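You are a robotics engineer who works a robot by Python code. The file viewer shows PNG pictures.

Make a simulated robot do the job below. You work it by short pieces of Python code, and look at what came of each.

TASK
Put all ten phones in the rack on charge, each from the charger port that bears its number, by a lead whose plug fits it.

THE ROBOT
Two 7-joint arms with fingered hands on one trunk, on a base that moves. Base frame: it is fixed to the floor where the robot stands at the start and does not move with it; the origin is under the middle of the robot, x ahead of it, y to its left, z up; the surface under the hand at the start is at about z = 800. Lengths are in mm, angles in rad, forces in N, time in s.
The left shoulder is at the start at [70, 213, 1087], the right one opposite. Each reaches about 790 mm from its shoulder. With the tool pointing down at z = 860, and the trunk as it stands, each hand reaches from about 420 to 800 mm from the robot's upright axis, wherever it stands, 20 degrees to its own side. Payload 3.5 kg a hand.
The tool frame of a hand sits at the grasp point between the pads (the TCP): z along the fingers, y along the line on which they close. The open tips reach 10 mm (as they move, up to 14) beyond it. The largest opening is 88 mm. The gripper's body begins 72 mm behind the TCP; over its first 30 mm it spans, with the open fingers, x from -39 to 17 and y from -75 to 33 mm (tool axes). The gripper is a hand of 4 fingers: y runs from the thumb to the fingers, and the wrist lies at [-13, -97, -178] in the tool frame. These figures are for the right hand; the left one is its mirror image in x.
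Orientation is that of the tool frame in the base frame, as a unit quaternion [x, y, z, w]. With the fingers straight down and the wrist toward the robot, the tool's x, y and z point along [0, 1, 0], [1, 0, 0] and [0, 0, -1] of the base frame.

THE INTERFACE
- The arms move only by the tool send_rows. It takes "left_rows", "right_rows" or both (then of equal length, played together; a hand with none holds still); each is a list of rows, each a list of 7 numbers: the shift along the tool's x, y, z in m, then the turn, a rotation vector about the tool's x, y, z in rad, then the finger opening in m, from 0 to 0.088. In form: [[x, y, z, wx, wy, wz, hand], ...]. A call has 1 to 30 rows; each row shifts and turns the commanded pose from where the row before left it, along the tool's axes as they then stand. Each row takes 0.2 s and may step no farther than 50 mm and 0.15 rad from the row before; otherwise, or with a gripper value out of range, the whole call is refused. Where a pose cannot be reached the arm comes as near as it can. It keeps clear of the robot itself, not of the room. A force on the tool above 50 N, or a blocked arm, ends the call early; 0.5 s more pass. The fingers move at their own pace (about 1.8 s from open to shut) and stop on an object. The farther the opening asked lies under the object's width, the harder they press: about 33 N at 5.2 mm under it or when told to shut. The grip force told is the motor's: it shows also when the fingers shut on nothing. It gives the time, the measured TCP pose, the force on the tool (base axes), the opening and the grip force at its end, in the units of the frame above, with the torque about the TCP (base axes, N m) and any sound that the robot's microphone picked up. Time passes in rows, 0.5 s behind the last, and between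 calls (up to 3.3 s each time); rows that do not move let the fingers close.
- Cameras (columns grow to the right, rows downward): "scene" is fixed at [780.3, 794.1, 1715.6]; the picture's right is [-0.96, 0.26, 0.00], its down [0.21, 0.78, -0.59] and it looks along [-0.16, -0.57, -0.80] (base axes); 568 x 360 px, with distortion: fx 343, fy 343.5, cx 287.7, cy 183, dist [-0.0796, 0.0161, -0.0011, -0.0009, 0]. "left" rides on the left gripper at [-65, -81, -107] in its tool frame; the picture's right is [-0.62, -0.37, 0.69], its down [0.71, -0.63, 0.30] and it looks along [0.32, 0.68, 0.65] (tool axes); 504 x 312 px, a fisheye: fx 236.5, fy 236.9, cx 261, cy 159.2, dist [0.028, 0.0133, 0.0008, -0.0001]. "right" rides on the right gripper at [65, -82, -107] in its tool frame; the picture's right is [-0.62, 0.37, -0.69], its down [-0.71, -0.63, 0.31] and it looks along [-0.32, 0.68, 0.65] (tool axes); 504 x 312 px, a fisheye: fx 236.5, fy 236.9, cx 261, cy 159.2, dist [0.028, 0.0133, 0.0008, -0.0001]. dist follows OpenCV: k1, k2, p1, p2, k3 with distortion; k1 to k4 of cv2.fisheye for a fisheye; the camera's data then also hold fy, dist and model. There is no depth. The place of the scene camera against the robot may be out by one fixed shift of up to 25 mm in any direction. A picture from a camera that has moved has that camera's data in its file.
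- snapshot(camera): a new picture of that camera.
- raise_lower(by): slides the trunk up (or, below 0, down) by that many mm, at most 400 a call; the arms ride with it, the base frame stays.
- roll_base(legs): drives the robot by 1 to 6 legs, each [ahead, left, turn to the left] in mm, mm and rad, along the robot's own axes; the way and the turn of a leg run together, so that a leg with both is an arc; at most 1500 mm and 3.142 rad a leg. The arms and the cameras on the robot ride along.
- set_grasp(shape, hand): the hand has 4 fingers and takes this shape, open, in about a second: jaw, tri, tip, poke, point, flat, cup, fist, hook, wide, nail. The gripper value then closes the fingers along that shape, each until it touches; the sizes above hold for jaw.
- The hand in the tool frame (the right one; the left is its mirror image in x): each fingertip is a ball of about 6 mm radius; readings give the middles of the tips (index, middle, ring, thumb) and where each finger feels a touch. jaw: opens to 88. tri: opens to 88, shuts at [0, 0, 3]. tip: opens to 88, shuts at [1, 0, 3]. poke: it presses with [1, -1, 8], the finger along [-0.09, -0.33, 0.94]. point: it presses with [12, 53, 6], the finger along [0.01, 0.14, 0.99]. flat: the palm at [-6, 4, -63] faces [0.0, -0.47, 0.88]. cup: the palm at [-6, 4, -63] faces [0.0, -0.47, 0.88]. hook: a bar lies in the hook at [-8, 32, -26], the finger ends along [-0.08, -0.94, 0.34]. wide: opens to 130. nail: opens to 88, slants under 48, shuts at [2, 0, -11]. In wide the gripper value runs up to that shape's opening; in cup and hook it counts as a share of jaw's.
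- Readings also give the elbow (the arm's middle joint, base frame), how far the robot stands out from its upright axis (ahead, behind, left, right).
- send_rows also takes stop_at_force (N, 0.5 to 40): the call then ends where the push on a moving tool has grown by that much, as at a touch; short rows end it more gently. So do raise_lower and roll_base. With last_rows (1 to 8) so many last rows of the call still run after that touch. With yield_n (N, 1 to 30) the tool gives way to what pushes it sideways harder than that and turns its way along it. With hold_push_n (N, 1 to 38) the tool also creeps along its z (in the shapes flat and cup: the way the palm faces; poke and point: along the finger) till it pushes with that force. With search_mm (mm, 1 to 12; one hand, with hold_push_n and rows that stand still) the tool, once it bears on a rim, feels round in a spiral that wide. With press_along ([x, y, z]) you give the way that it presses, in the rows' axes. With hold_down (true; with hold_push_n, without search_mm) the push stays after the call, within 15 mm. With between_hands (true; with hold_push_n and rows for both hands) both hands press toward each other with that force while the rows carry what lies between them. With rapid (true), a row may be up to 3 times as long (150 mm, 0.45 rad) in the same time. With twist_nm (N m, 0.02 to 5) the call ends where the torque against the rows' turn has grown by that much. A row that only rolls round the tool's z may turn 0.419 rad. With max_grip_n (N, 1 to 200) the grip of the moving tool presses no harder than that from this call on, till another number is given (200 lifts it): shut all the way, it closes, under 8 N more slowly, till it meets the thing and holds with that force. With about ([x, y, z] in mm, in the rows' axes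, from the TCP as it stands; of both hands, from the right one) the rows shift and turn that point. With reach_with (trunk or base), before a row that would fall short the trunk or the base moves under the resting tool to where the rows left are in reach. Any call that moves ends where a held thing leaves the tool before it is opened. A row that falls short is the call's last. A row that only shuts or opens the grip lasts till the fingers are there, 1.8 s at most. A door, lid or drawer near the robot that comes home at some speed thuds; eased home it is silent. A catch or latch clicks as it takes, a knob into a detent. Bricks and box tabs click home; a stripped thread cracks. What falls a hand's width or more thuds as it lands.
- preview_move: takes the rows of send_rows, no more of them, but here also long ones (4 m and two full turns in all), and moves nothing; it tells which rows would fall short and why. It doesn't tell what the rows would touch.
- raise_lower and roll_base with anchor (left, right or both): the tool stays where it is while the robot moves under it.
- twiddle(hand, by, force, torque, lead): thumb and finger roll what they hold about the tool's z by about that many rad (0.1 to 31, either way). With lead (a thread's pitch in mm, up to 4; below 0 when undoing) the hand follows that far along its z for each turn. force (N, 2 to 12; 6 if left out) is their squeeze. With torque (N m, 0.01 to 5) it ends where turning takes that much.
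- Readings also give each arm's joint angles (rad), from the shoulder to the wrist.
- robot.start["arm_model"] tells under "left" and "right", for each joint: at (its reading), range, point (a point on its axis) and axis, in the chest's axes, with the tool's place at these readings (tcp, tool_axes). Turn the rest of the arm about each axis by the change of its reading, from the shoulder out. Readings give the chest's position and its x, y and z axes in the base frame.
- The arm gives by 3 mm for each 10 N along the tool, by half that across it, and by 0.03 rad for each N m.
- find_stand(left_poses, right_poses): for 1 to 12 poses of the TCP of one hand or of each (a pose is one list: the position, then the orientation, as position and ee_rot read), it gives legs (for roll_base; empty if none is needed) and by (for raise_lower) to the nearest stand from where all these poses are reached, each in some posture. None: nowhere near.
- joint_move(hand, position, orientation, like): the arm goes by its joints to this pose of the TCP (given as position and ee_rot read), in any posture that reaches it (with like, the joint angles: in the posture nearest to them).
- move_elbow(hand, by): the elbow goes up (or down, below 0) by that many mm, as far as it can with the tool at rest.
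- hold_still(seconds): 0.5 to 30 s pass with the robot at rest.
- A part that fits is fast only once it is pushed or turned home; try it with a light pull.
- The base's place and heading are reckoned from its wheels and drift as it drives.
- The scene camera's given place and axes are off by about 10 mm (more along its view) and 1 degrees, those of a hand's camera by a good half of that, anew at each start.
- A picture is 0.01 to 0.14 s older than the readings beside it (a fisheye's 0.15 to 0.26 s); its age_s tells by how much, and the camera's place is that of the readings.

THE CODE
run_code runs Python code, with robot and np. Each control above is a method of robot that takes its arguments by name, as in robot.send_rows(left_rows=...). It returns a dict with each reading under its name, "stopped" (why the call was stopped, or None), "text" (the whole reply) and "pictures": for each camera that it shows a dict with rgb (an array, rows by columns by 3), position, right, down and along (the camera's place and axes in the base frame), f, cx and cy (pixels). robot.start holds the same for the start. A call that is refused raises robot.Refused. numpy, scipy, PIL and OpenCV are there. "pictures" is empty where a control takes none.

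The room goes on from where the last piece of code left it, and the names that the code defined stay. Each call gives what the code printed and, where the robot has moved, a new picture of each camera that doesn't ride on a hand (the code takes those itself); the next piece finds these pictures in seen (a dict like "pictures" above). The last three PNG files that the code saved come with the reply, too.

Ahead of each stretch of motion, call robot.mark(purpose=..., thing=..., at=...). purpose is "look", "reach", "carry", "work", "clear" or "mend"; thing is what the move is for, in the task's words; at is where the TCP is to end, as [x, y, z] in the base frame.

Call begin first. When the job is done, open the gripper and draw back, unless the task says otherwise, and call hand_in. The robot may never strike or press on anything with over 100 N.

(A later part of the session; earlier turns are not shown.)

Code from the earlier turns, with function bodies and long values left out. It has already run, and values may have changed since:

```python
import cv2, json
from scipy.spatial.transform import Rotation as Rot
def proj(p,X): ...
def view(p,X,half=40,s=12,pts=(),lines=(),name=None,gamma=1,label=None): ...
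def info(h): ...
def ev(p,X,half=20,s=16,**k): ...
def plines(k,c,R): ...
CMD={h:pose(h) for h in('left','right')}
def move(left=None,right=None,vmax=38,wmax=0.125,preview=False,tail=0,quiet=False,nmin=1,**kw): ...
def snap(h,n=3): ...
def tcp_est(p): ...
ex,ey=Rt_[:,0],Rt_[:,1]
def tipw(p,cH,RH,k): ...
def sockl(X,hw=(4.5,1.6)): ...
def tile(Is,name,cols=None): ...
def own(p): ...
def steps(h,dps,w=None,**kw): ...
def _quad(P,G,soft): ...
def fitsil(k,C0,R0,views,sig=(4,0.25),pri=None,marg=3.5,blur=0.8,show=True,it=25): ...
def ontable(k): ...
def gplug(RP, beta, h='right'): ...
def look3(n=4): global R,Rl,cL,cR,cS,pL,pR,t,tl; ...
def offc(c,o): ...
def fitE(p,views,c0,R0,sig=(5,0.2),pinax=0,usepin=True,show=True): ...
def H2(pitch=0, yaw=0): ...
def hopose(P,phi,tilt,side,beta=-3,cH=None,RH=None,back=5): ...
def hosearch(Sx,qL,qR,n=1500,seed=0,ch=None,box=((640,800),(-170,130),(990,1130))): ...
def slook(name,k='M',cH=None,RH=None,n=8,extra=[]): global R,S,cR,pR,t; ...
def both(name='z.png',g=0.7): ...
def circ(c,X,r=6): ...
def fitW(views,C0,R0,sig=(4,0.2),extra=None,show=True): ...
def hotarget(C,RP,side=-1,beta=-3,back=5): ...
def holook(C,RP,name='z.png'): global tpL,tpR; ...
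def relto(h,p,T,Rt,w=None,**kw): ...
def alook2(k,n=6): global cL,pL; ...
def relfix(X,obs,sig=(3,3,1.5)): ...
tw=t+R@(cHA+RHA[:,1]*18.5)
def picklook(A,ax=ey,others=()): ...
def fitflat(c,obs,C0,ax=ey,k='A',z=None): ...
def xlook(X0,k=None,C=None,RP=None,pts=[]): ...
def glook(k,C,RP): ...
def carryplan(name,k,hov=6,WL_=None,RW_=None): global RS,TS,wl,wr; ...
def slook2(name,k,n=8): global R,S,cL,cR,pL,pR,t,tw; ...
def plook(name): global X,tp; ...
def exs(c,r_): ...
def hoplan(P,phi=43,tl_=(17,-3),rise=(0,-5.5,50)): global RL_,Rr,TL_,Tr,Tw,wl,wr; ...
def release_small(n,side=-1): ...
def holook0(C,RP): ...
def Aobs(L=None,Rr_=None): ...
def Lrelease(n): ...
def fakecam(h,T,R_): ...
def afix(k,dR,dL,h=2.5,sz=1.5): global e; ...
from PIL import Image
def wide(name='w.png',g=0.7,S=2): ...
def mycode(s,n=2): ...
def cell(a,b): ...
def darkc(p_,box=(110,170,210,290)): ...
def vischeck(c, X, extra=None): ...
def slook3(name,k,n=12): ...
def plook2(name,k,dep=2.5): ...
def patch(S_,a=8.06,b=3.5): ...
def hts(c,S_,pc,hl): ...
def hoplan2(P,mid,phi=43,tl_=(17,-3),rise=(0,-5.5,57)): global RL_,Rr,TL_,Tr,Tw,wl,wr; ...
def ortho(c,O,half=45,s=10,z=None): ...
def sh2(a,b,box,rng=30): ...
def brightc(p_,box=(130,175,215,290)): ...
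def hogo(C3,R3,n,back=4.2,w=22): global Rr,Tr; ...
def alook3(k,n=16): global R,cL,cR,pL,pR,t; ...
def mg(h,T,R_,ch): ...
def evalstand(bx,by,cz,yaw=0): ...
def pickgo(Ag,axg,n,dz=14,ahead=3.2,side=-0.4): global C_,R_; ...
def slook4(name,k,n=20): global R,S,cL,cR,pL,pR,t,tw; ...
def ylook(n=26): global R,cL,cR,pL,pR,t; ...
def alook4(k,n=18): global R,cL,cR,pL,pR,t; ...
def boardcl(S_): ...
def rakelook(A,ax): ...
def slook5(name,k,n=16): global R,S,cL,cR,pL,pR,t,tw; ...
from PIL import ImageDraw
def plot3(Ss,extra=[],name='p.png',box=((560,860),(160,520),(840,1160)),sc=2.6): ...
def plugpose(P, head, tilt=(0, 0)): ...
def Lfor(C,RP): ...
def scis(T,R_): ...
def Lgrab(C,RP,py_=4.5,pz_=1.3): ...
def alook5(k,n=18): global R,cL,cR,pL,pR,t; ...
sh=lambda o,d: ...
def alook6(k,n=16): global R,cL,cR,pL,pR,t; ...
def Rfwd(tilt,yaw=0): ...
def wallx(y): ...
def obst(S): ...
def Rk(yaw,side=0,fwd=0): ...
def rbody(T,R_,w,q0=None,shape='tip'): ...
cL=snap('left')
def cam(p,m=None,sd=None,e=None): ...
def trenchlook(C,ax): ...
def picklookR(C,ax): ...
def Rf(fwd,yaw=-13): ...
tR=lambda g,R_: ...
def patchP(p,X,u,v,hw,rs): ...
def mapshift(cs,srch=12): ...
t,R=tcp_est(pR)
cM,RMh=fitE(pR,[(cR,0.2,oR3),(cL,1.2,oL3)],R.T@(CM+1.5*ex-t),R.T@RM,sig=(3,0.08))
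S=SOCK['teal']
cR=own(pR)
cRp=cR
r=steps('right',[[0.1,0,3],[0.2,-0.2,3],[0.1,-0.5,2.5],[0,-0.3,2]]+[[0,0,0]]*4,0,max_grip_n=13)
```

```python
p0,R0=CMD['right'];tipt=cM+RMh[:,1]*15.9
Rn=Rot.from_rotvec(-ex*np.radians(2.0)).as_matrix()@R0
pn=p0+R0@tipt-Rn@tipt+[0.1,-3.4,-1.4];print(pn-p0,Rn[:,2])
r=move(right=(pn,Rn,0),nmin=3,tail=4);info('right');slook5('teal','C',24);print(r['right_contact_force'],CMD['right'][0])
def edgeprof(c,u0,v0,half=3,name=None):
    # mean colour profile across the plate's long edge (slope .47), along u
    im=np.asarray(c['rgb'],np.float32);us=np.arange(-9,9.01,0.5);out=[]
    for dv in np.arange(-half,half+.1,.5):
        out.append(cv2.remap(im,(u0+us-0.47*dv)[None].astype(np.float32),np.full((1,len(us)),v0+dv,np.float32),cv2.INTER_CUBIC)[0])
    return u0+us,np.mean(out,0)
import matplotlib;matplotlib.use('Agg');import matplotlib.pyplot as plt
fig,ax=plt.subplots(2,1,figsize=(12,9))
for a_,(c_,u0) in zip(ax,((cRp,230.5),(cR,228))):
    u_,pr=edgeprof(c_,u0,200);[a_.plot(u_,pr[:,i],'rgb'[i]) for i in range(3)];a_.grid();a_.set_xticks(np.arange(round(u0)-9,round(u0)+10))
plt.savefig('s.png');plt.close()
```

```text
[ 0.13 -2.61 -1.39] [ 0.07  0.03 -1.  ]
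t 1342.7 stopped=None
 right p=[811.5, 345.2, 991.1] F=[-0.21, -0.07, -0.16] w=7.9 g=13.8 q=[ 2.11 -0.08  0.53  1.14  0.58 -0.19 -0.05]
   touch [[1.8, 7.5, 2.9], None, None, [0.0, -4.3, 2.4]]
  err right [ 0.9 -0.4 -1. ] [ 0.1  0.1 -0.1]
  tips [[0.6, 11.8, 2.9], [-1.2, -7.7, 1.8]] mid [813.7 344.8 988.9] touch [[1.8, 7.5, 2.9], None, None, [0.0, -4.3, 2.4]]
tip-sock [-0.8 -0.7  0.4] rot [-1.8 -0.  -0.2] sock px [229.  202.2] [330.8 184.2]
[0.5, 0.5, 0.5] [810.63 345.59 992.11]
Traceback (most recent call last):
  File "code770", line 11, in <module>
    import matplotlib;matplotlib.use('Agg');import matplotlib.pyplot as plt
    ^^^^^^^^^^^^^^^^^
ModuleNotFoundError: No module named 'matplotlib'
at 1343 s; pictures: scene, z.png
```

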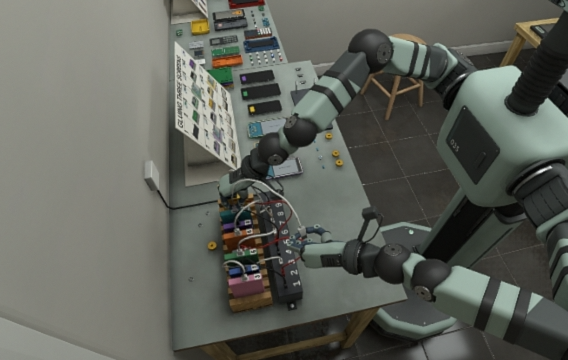

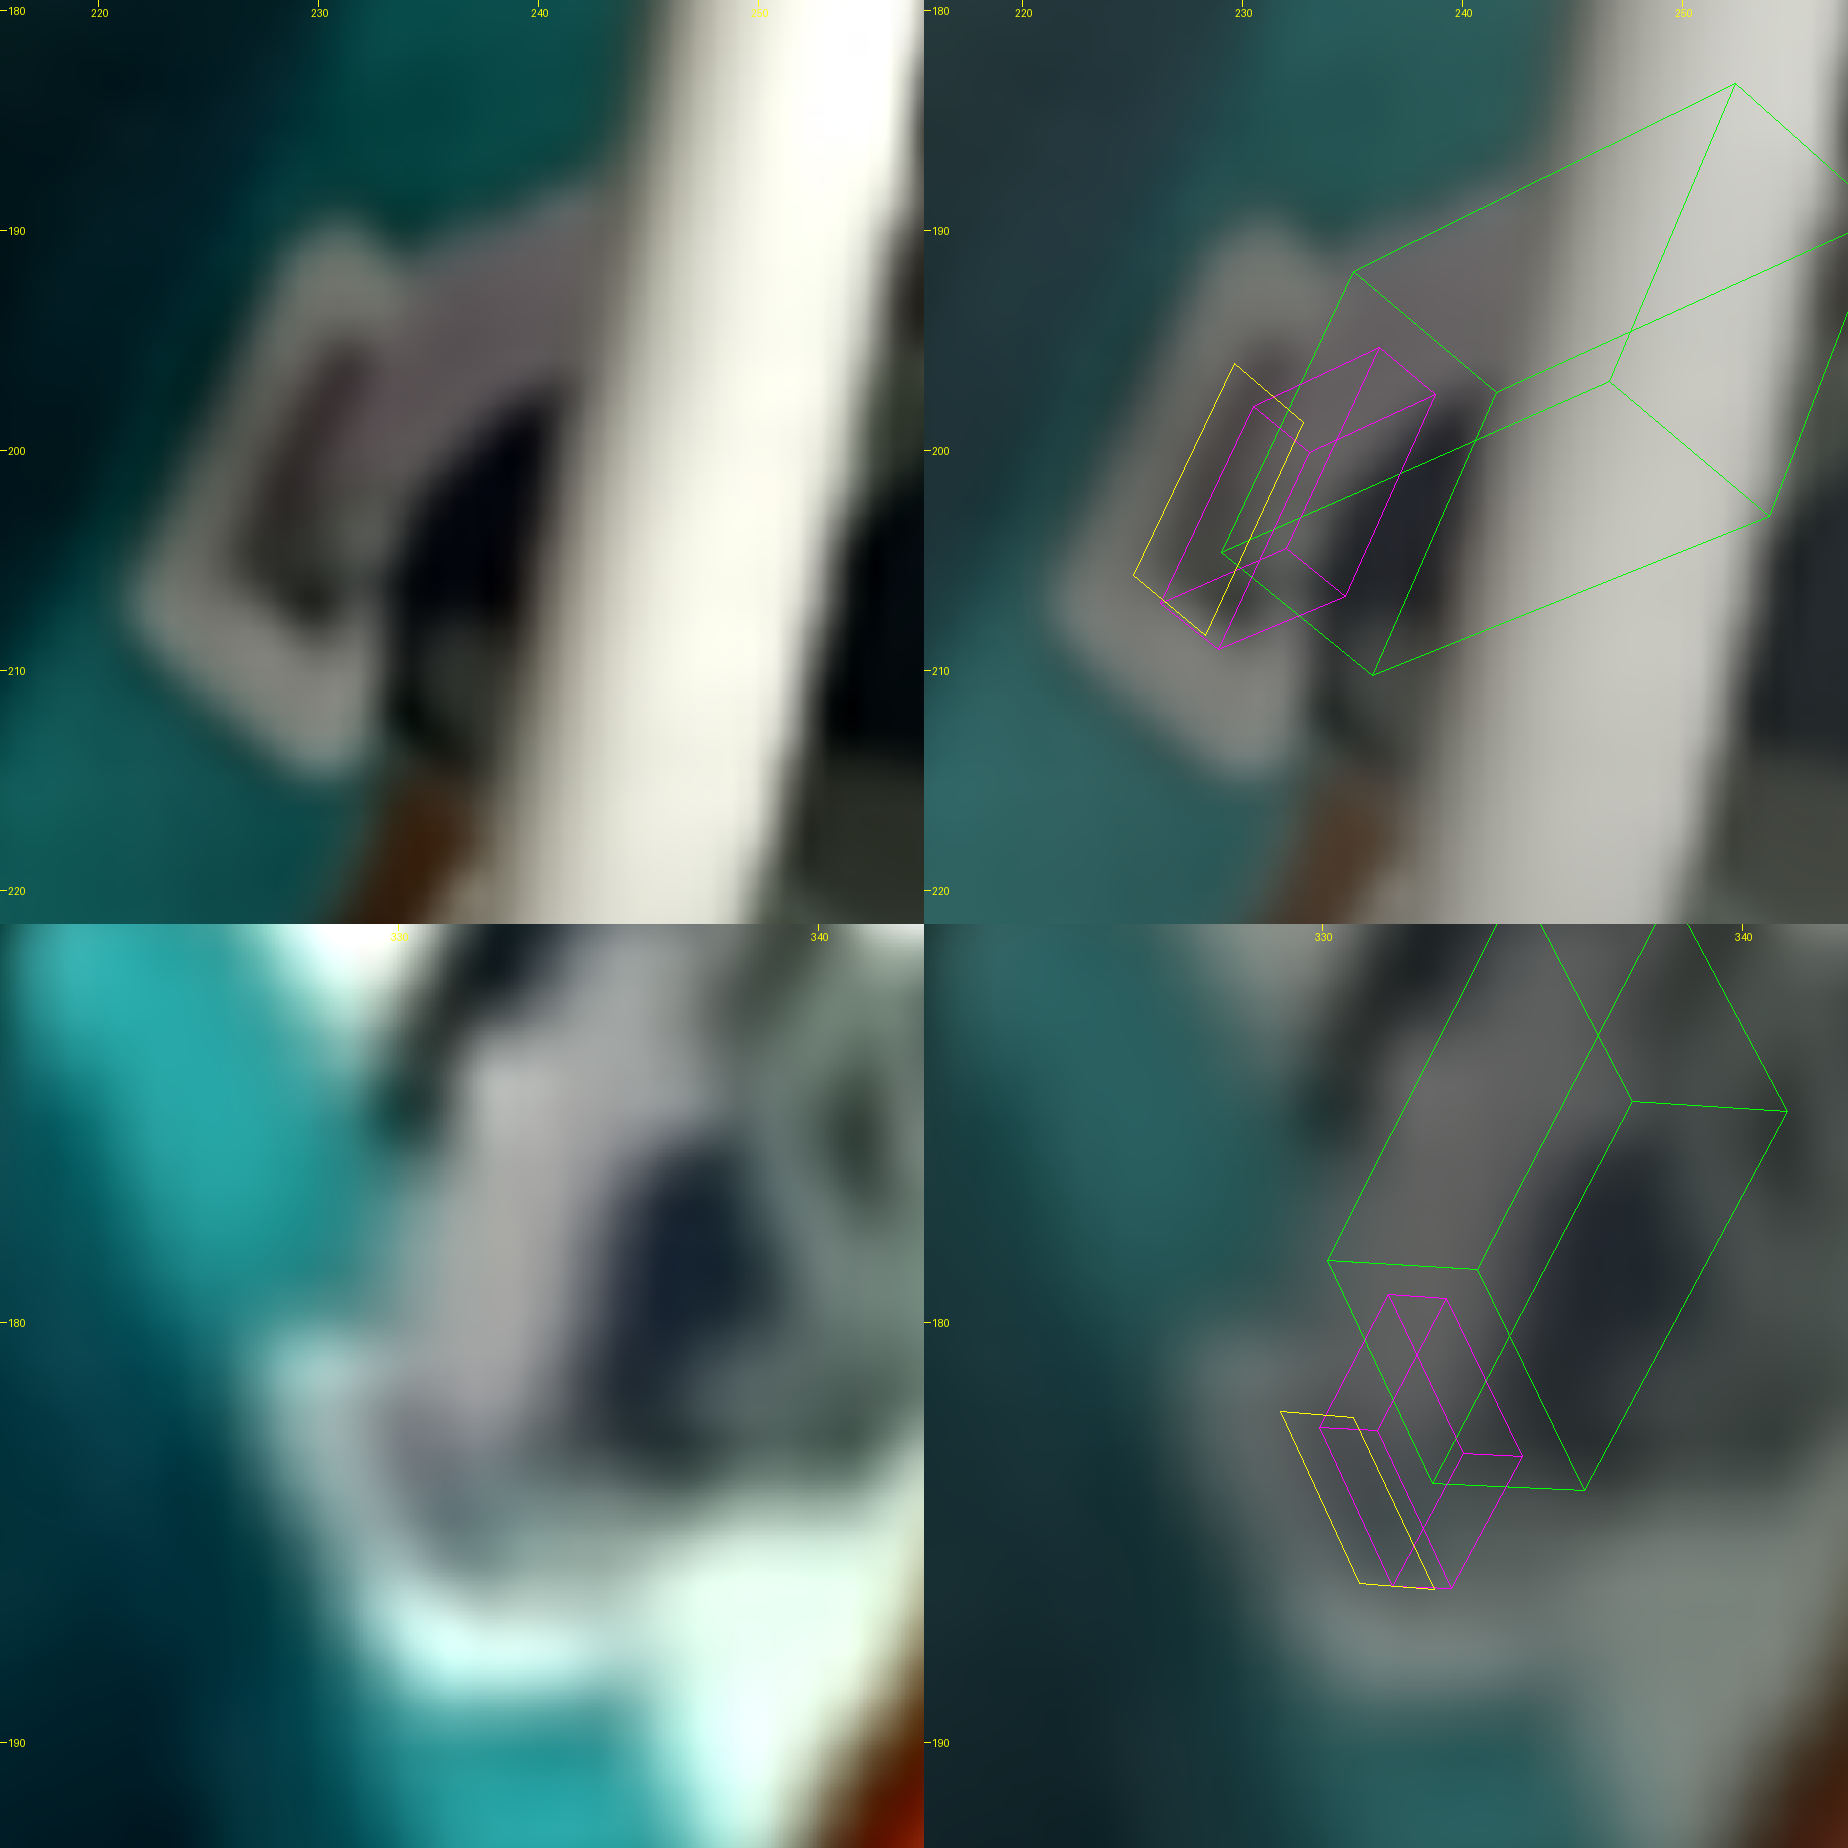

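```python
robot.mark(purpose='work',thing='small plug into phone 10',at=[811,345,983])
r=steps('right',[[0,-0.2,-1.0]]+[[0,0,-1.4]]*5+[[0,0,0]]*2,0,stop_at_force=3,max_grip_n=13);print(r.get('heard'))
slook5('teal','C',20);print(r['right_contact_force'],CMD['right'][0])
```

```text
t 1344.3 stopped=stopped in row 4 (right hand): the force on the tool changed by as much as was asked; the commanded pose now lies on the row's line, as far along as the tool got
 right p=[811.7, 345.2, 990.6] F=[-0.9, -0.7, 1.0] w=7.9 g=12.6 q=[ 2.11 -0.08  0.53  1.14  0.58 -0.19 -0.05]
   touch [[1.8, 7.8, 3.1], None, None, [-0.6, -4.1, 1.8]]
  tips [[0.6, 11.8, 2.9], [-1.2, -7.7, 1.8]] mid [813.9 344.8 988.4] touch [[1.8, 7.8, 3.1], None, None, [-0.6, -4.1, 1.8]]
None
tip-sock [-0.6 -0.7 -0.1] rot [-1.8 -0.  -0.2] sock px [229.4 202.2] [330.7 184.2]
[-0.9, -0.7, 1.0] [811.7 345.2 990.6]
at 1344 s; pictures: scene, z.png
```

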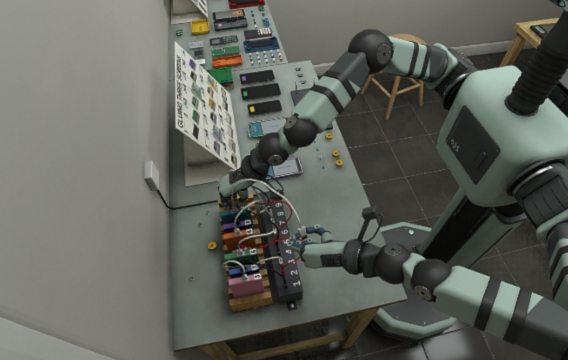

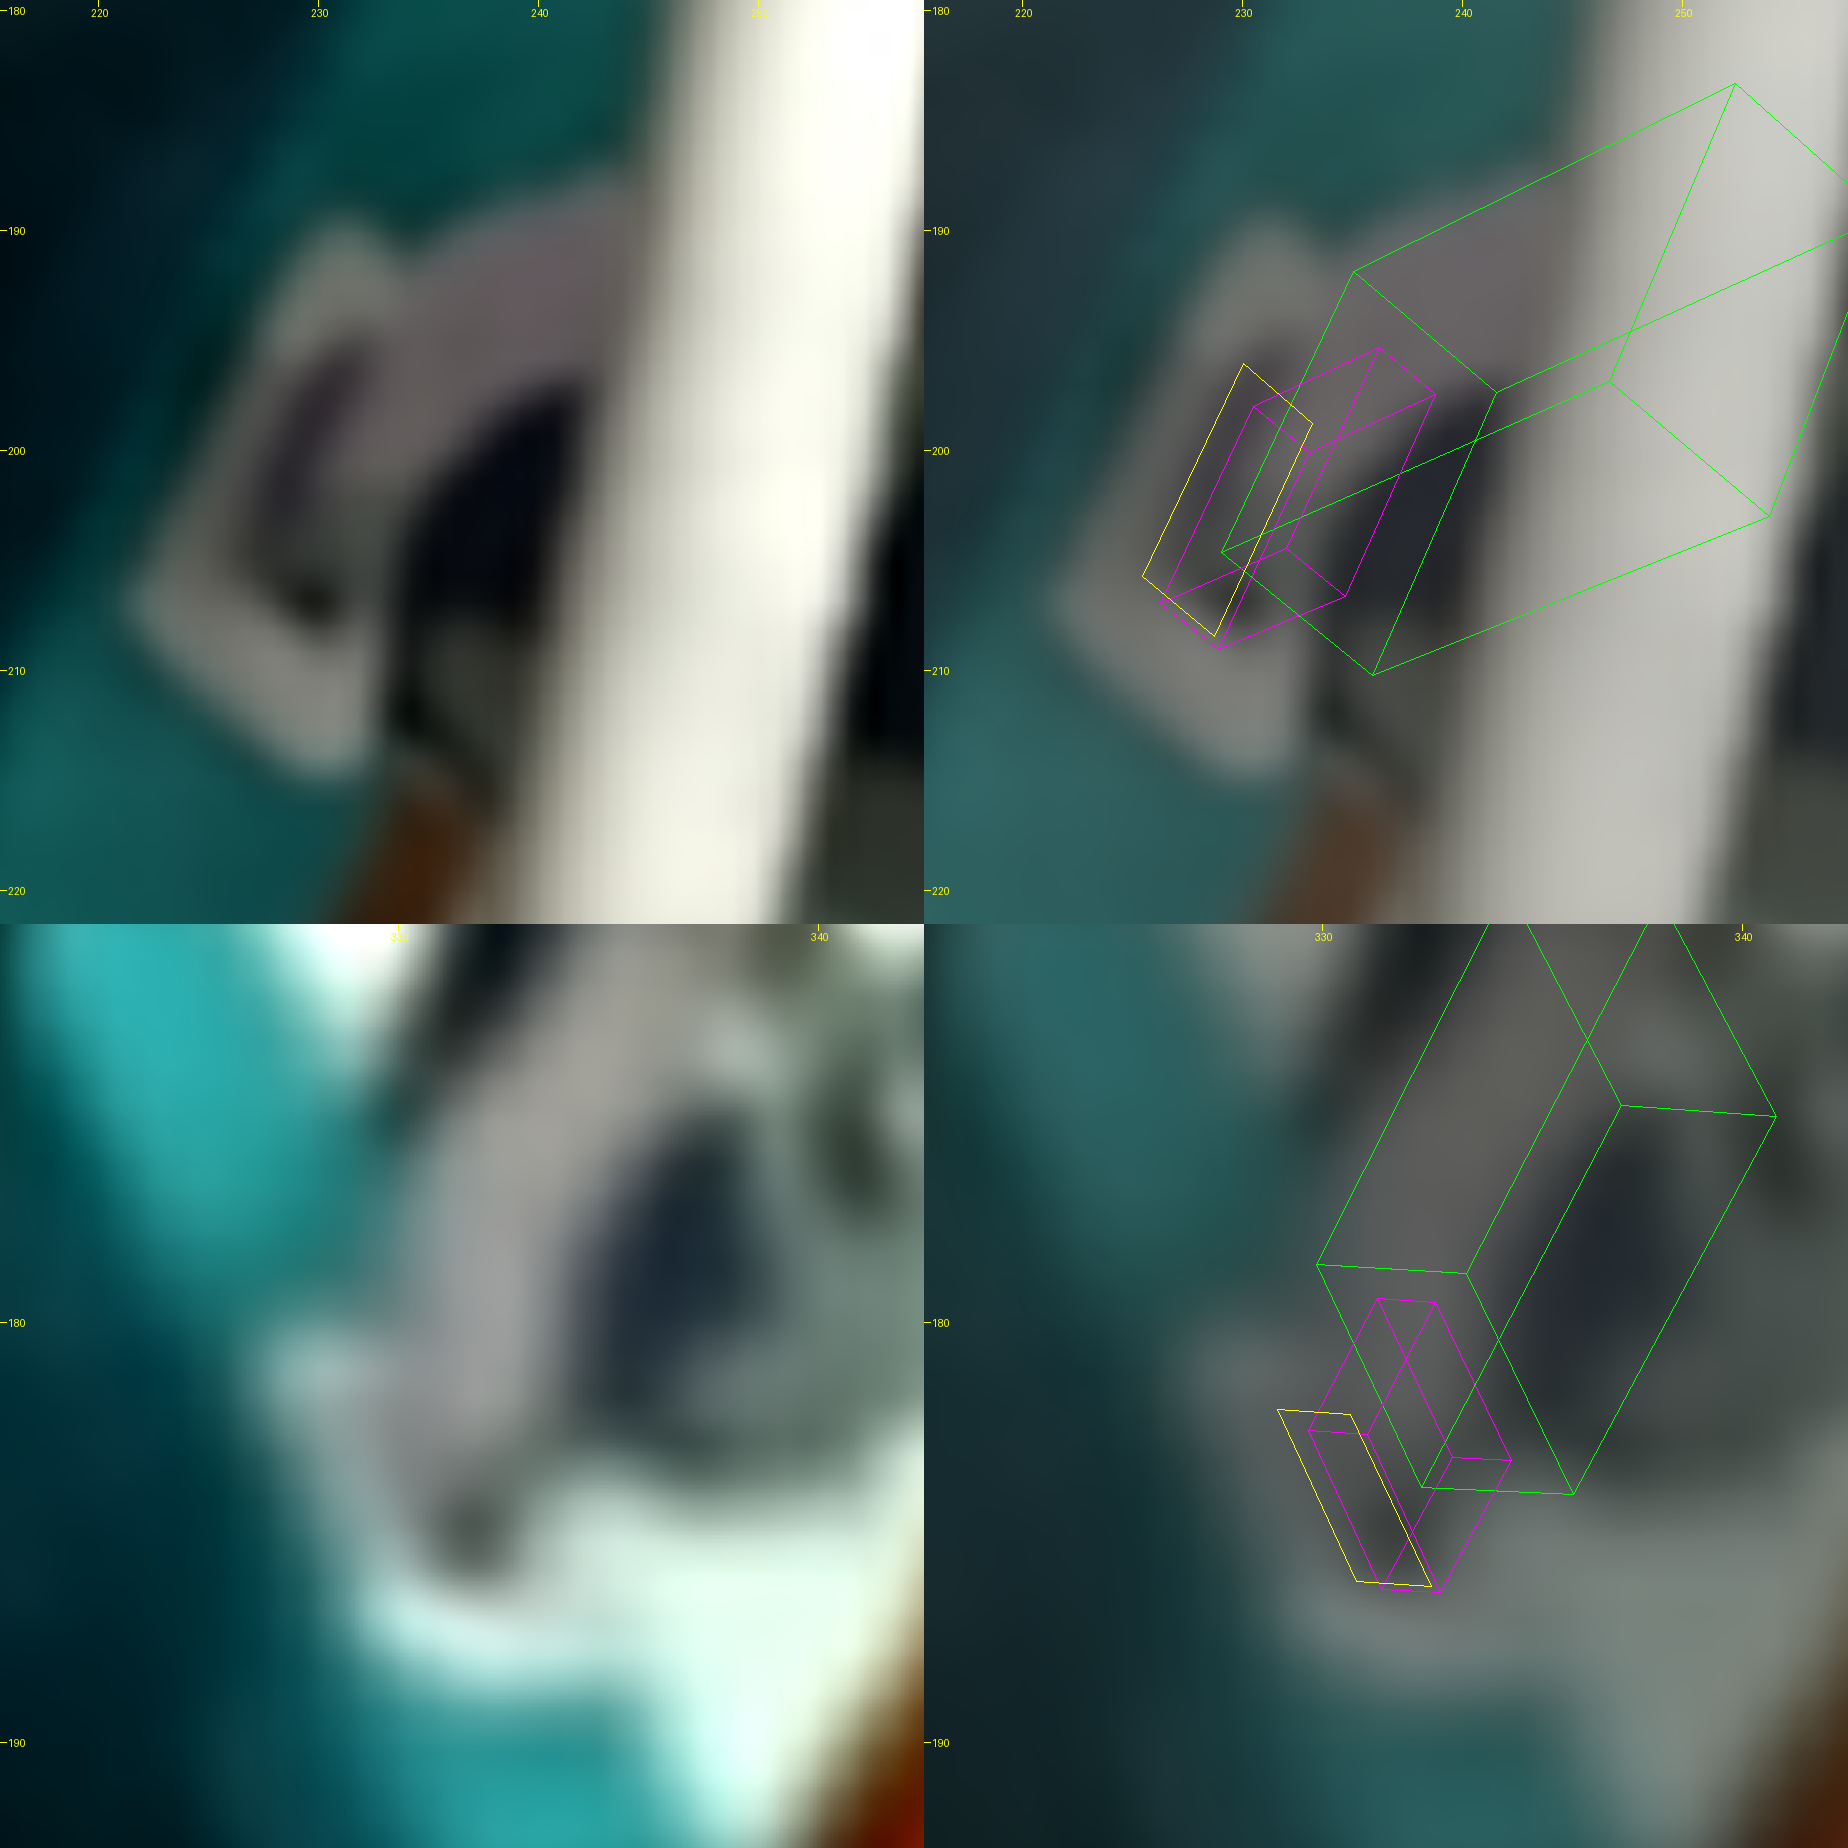

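```python
import linecache,re
cells={int(k[4:]):''.join(v[2]) for k,v in linecache.cache.items() if re.fullmatch(r'code\d+',k) and len(v)>2}
pR=snap('right',40);cR=own(pR);t,R=tcp_est(pR)
def ortho(c,X,z,hx=36,hy=12,rs=0.04,gam=0.8,hi=None):
    a=np.arange(-hx,hx,rs);b=np.arange(hy,-hy,-rs);G_=np.array([X[0],X[1],z])+a[None,:,None]*ex+b[:,None,None]*ey;uv=proj(c,G_).astype(np.float32)
    im=cv2.remap(np.asarray(c['rgb'],np.float32),uv[...,0],uv[...,1],cv2.INTER_CUBIC);hi=hi or np.percentile(im,85)
    I=Image.fromarray((255*np.clip(im/hi,0,1)**gam).astype(np.uint8));D=ImageDraw.Draw(I)
    for k in range(-int(hy),int(hy)+1,2):
        y_=(hy-k)/rs
        for x_ in range(0,I.width,40): D.line([x_,y_,x_+4,y_],fill=(255,255,0))
        D.text((3,y_-11),str(k),fill=(255,255,0))
    for k in range(-int(hx),int(hx)+1,2): D.line([(k+hx)/rs,0,(k+hx)/rs,8],fill=(255,255,0));D.text(((k+hx)/rs+2,8),str(k),fill=(255,255,0))
    return I
I1=ortho(cR,S,S[2],36,10,0.04,hi=130);I2=ortho(cR,S,S[2],12,8,0.0135,hi=110)
o=Image.new('RGB',(1800,I1.height+I2.height));o.paste(I1,(0,0));o.paste(I2,(0,I1.height));o.save('s.png')
```

```text
at 1344 s; pictures: s.png
```

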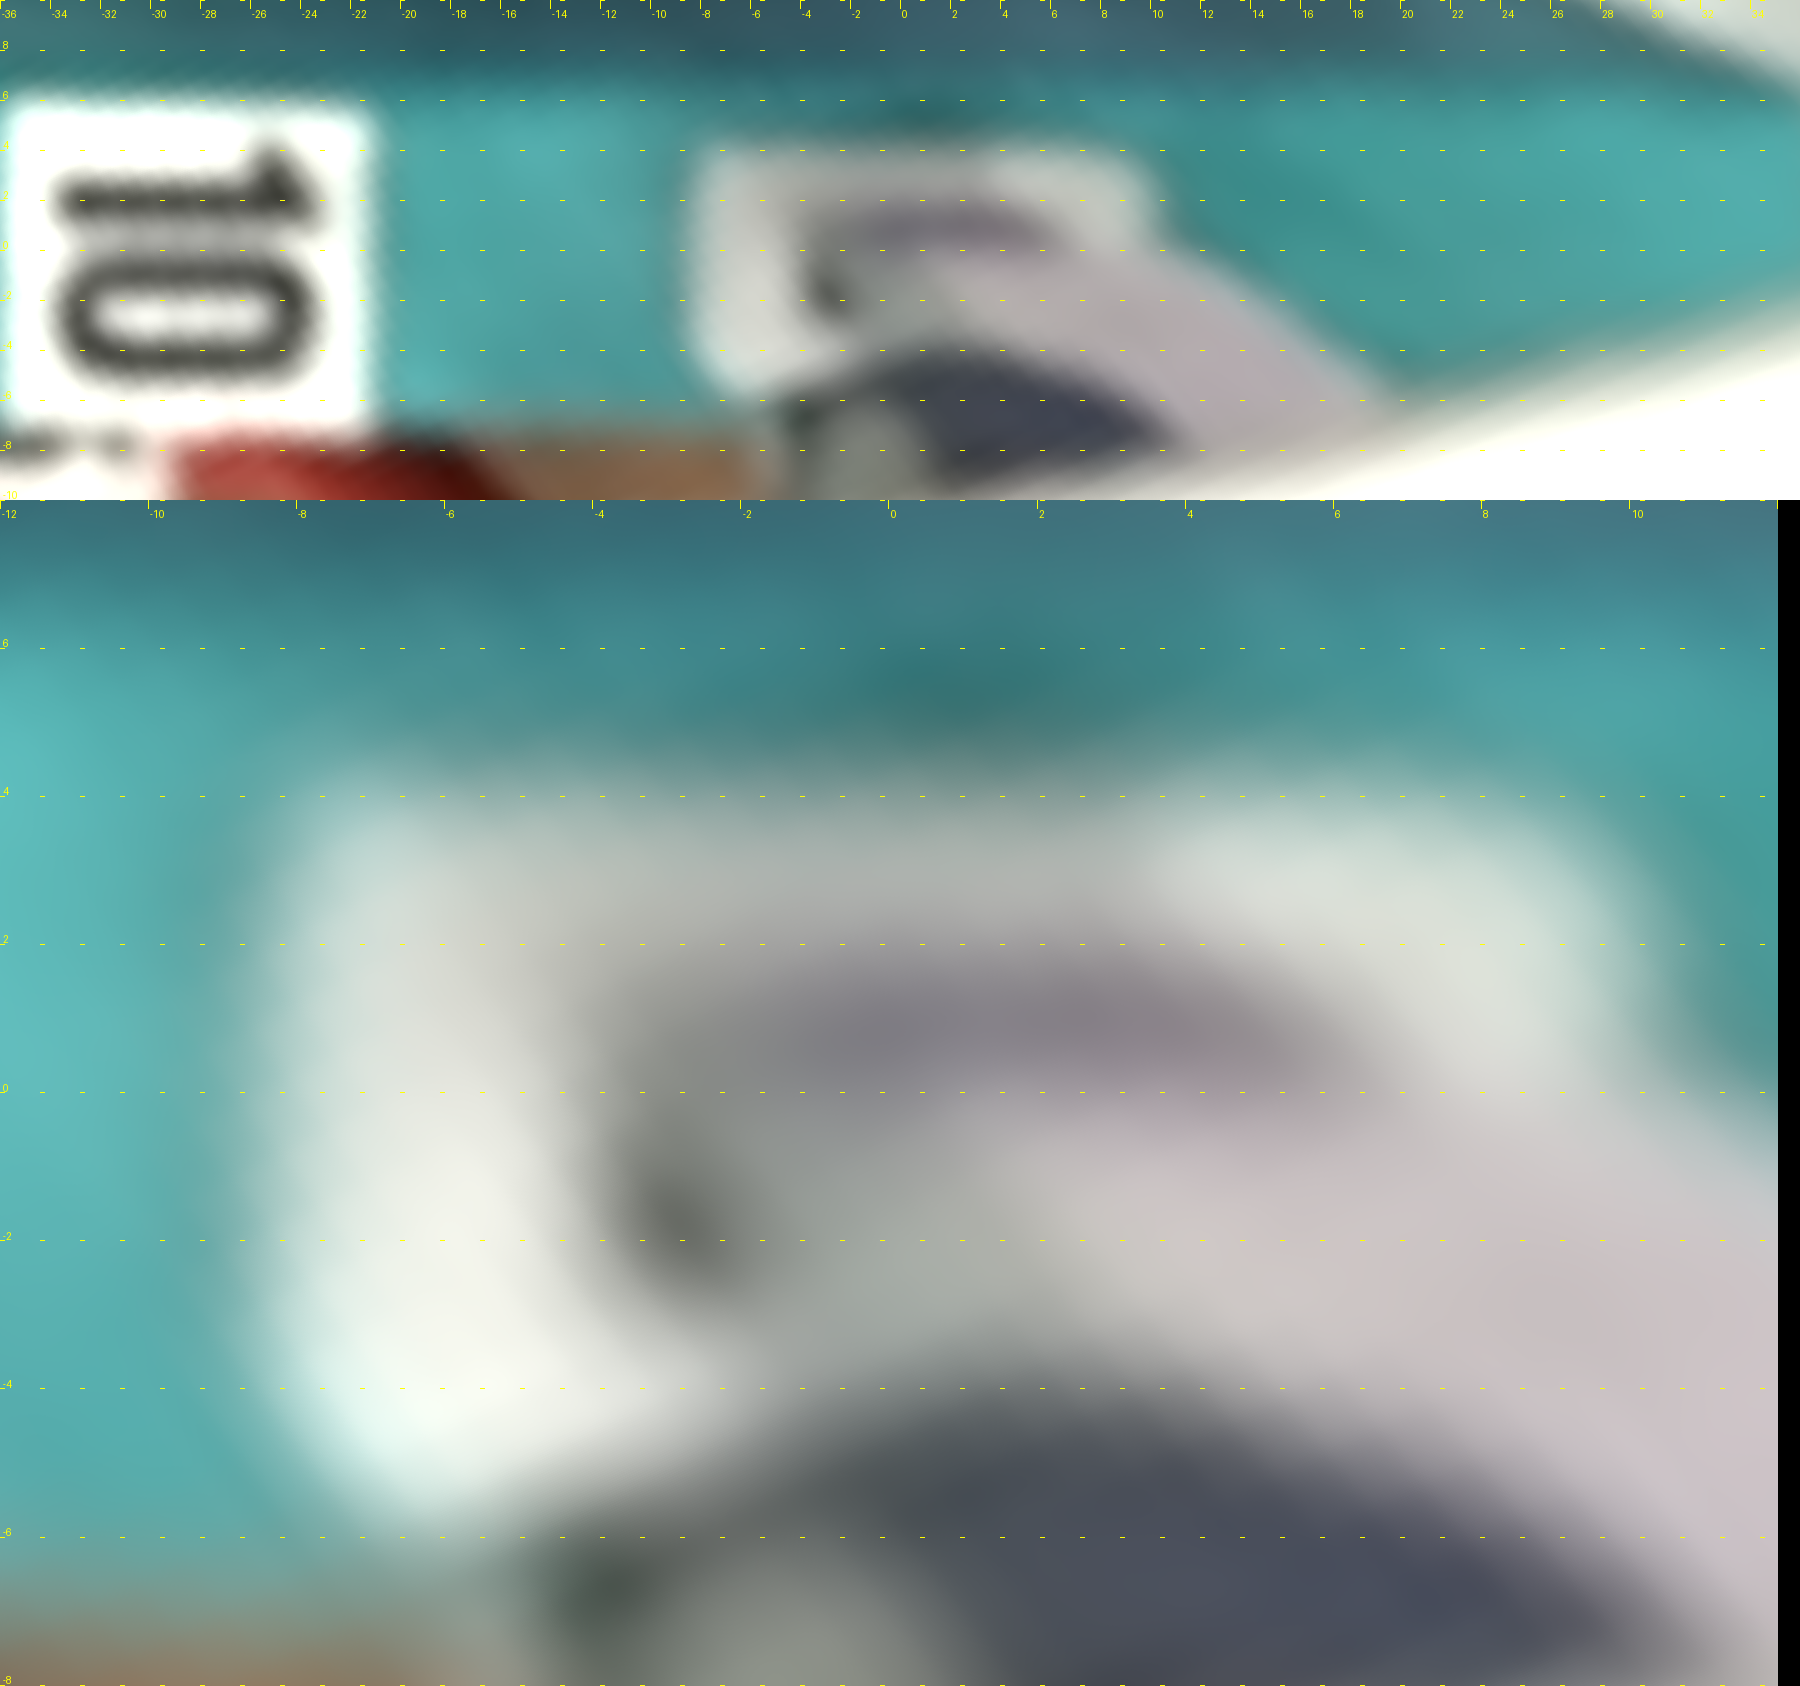

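```python
robot.mark(purpose='mend',thing='small plug on the rim of phone 10\'s socket',at=[811,344,991])
r=steps('right',[[-0.2,0,1.6],[-0.2,-1.1,0.2],[0,0,-0.6]]+[[0,0,0]]*4,0);print(r.get('heard'))
def olook(n=30):
    global pR,cR,t,R,tw
    pR=snap('right',n);cR=own(pR);t,R=tcp_est(pR);tw,Rw=tipw(pR,cM,RMh,'C');print('tip-sock',(tw-S).round(2),'cmd',CMD['right'][0].round(2))
    ortho(cR,S,S[2],14,8,0.018,hi=110).save('s.png')
olook()
```

```text
t 1345.8 stopped=None
 right p=[812.4, 345.3, 992.2] F=[0.22, -0.25, 0.99] w=7.9 g=12.7 q=[ 2.11 -0.07  0.53  1.15  0.58 -0.19 -0.05]
   touch [[1.1, 7.5, 3.2], None, None, [-0.3, -3.5, 2.8]]
  tips [[0.6, 11.8, 2.9], [-1.2, -7.7, 1.8]] mid [814.6 344.9 990. ] touch [[1.1, 7.5, 3.2], None, None, [-0.3, -3.5, 2.8]]
None
tip-sock [-0.52 -0.57  0.65] cmd [811.3 344.1 991.8]
at 1346 s; pictures: scene, s.png
```

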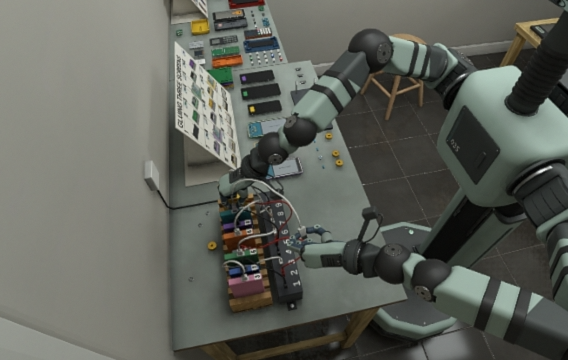

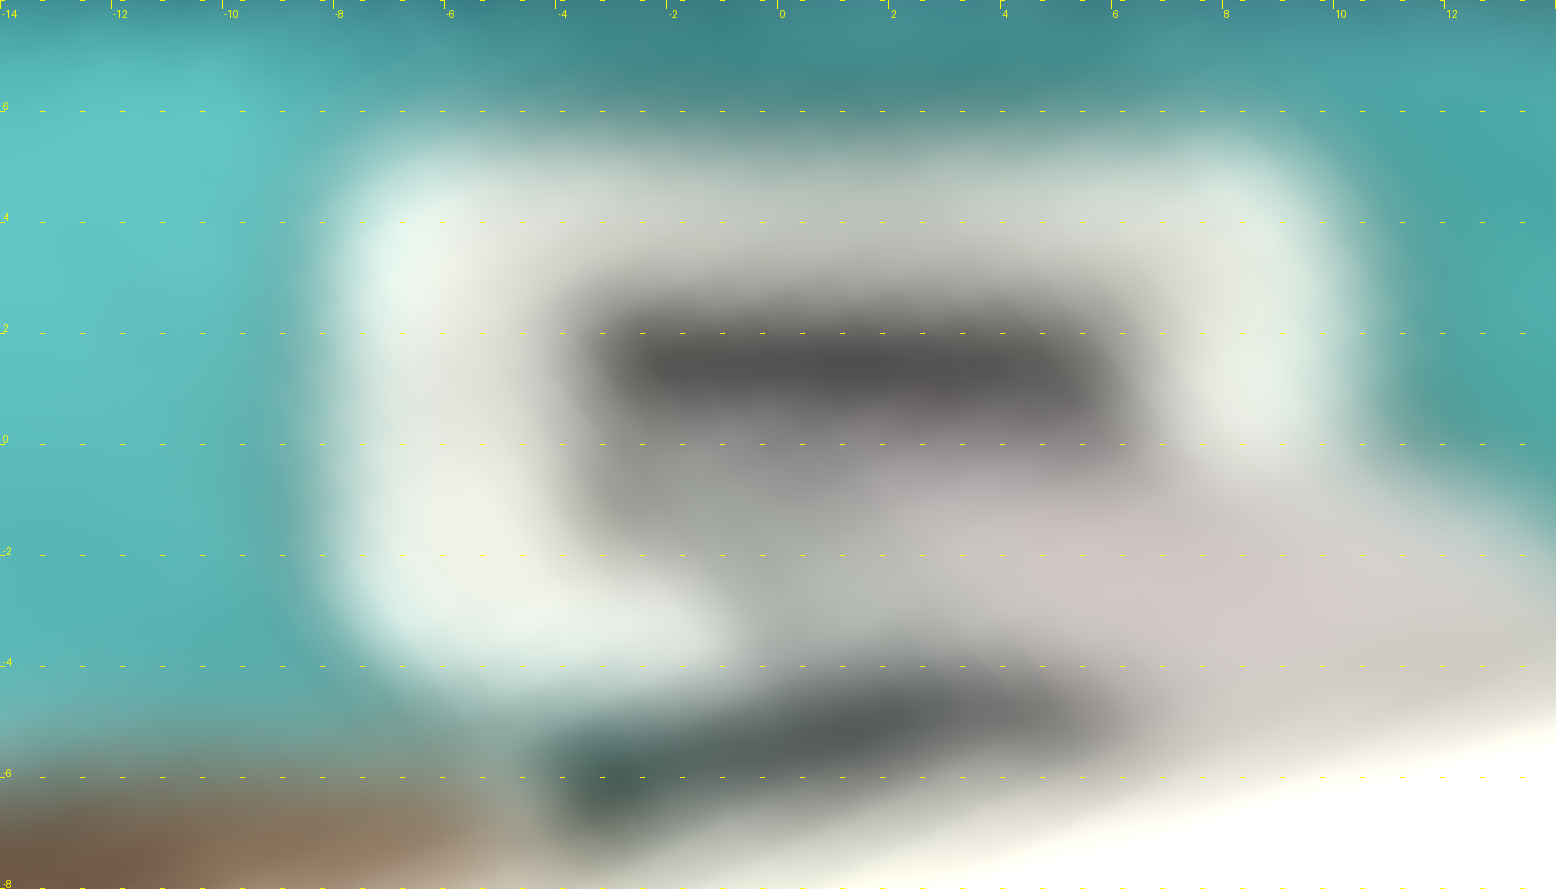

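```python
robot.mark(purpose='work',thing='small plug into phone 10',at=[812,345,983])
r=steps('right',[[0.1,1.1,-0.3],[0,0.2,-1.0]]+[[0,0,-1.3]]*5+[[0,0,0]]*2,0,stop_at_force=3,max_grip_n=13);print(r.get('heard'))
olook()
```

```text
t 1347.5 stopped=stopped in row 6 (right hand): the force on the tool changed by as much as was asked; the commanded pose now lies on the row's line, as far along as the tool got
 right p=[811.0, 346.3, 989.9] F=[0.1, -0.4, 1.1] w=7.9 g=12.4 q=[ 2.11 -0.08  0.53  1.14  0.58 -0.19 -0.04]
   touch [[1.1, 7.8, 3.0], None, None, [-0.1, -3.9, 2.1]]
  tips [[0.6, 11.8, 2.9], [-1.2, -7.7, 1.8]] mid [813.2 345.9 987.7] touch [[1.1, 7.8, 3.0], None, None, [-0.1, -3.9, 2.1]]
None
tip-sock [-0.79  0.61 -0.72] cmd [811.  346.3 989.9]
at 1348 s; pictures: scene, s.png
```

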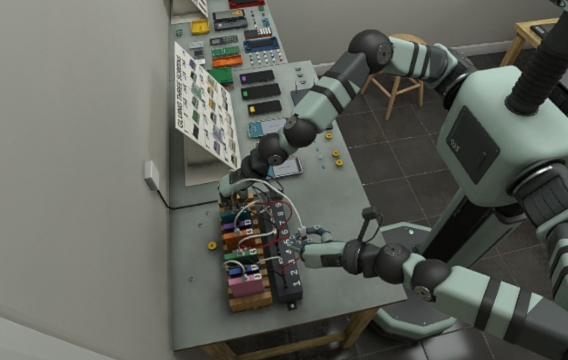

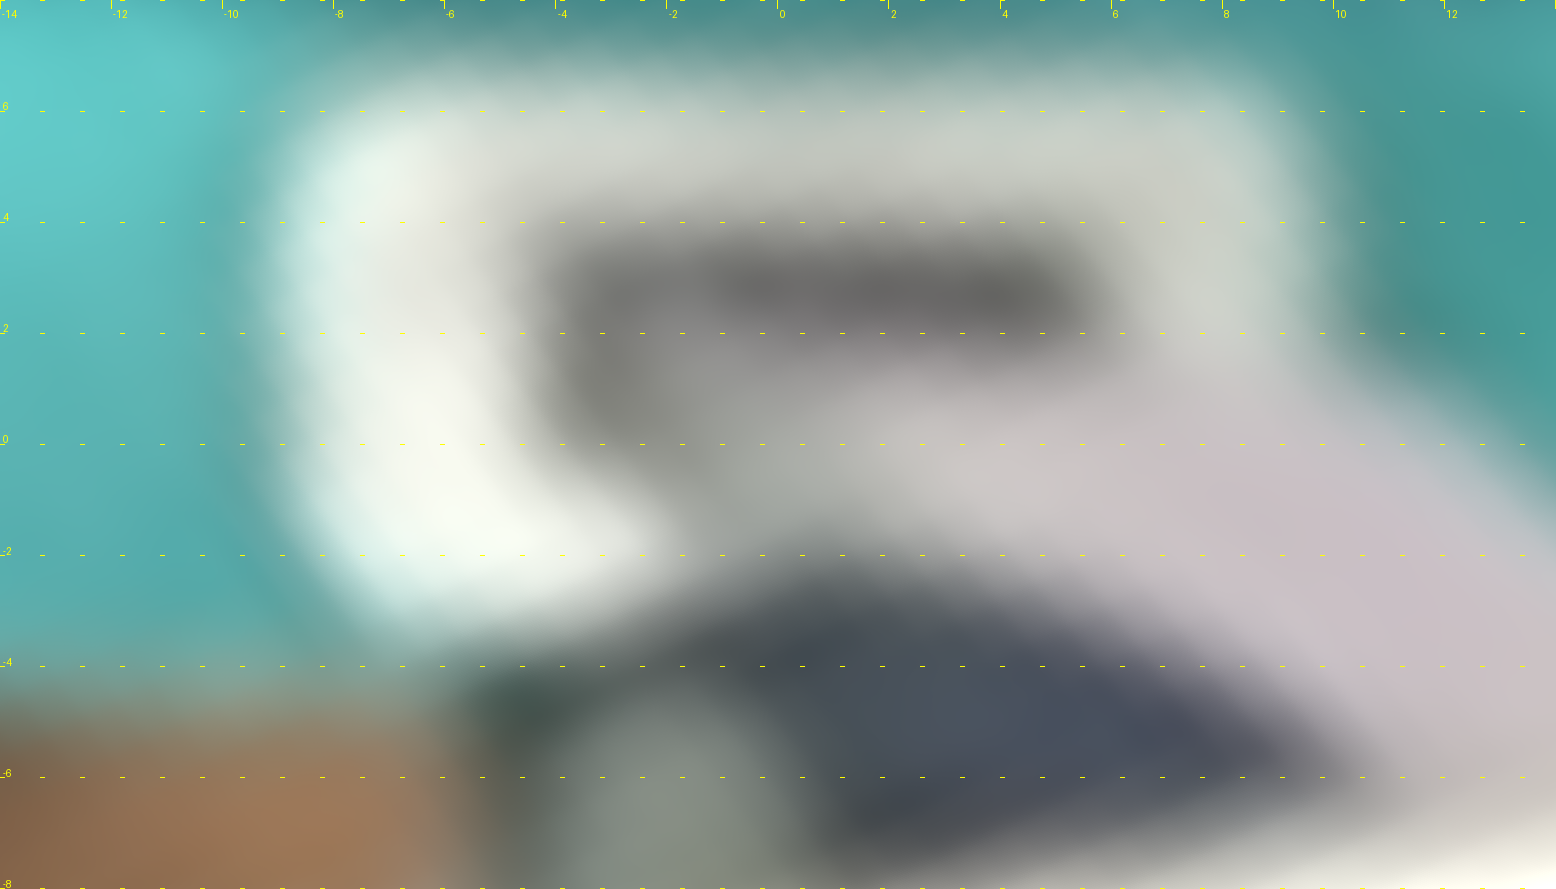

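```python
r=steps('right',[[0,0.1,-1.5],[0,0.1,-1.8],[-0.1,0,-1.8],[-0.1,0,-1.8]]+[[0,0,0]]*3,0,max_grip_n=14);print(r.get('heard'))
slook5('teal','C',16);olook(16)
```

```text
t 1349.0 stopped=None
 right p=[812.3, 345.5, 988.2] F=[-0.03, -0.26, 8.04] w=8.5 g=14.1 q=[ 2.1  -0.08  0.52  1.13  0.57 -0.18 -0.04]
   touch [[-0.1, 8.0, 2.7], None, None, [-0.8, -4.2, 1.5]]
  tips [[0.6, 11.8, 2.9], [-0.9, -7.5, 2.4]] mid [814.6 345.2 985.7] touch [[-0.1, 8.0, 2.7], None, None, [-0.8, -4.2, 1.5]]
None
tip-sock [ 0.7 -0.4 -3.6] rot [-1.7 -0.4 -0.3] sock px [232.1 202.7] [330.7 184.8]
tip-sock [ 0.71 -0.39 -3.56] cmd [810.8 346.5 983. ]
at 1349 s; pictures: scene, z.png, s.png
```

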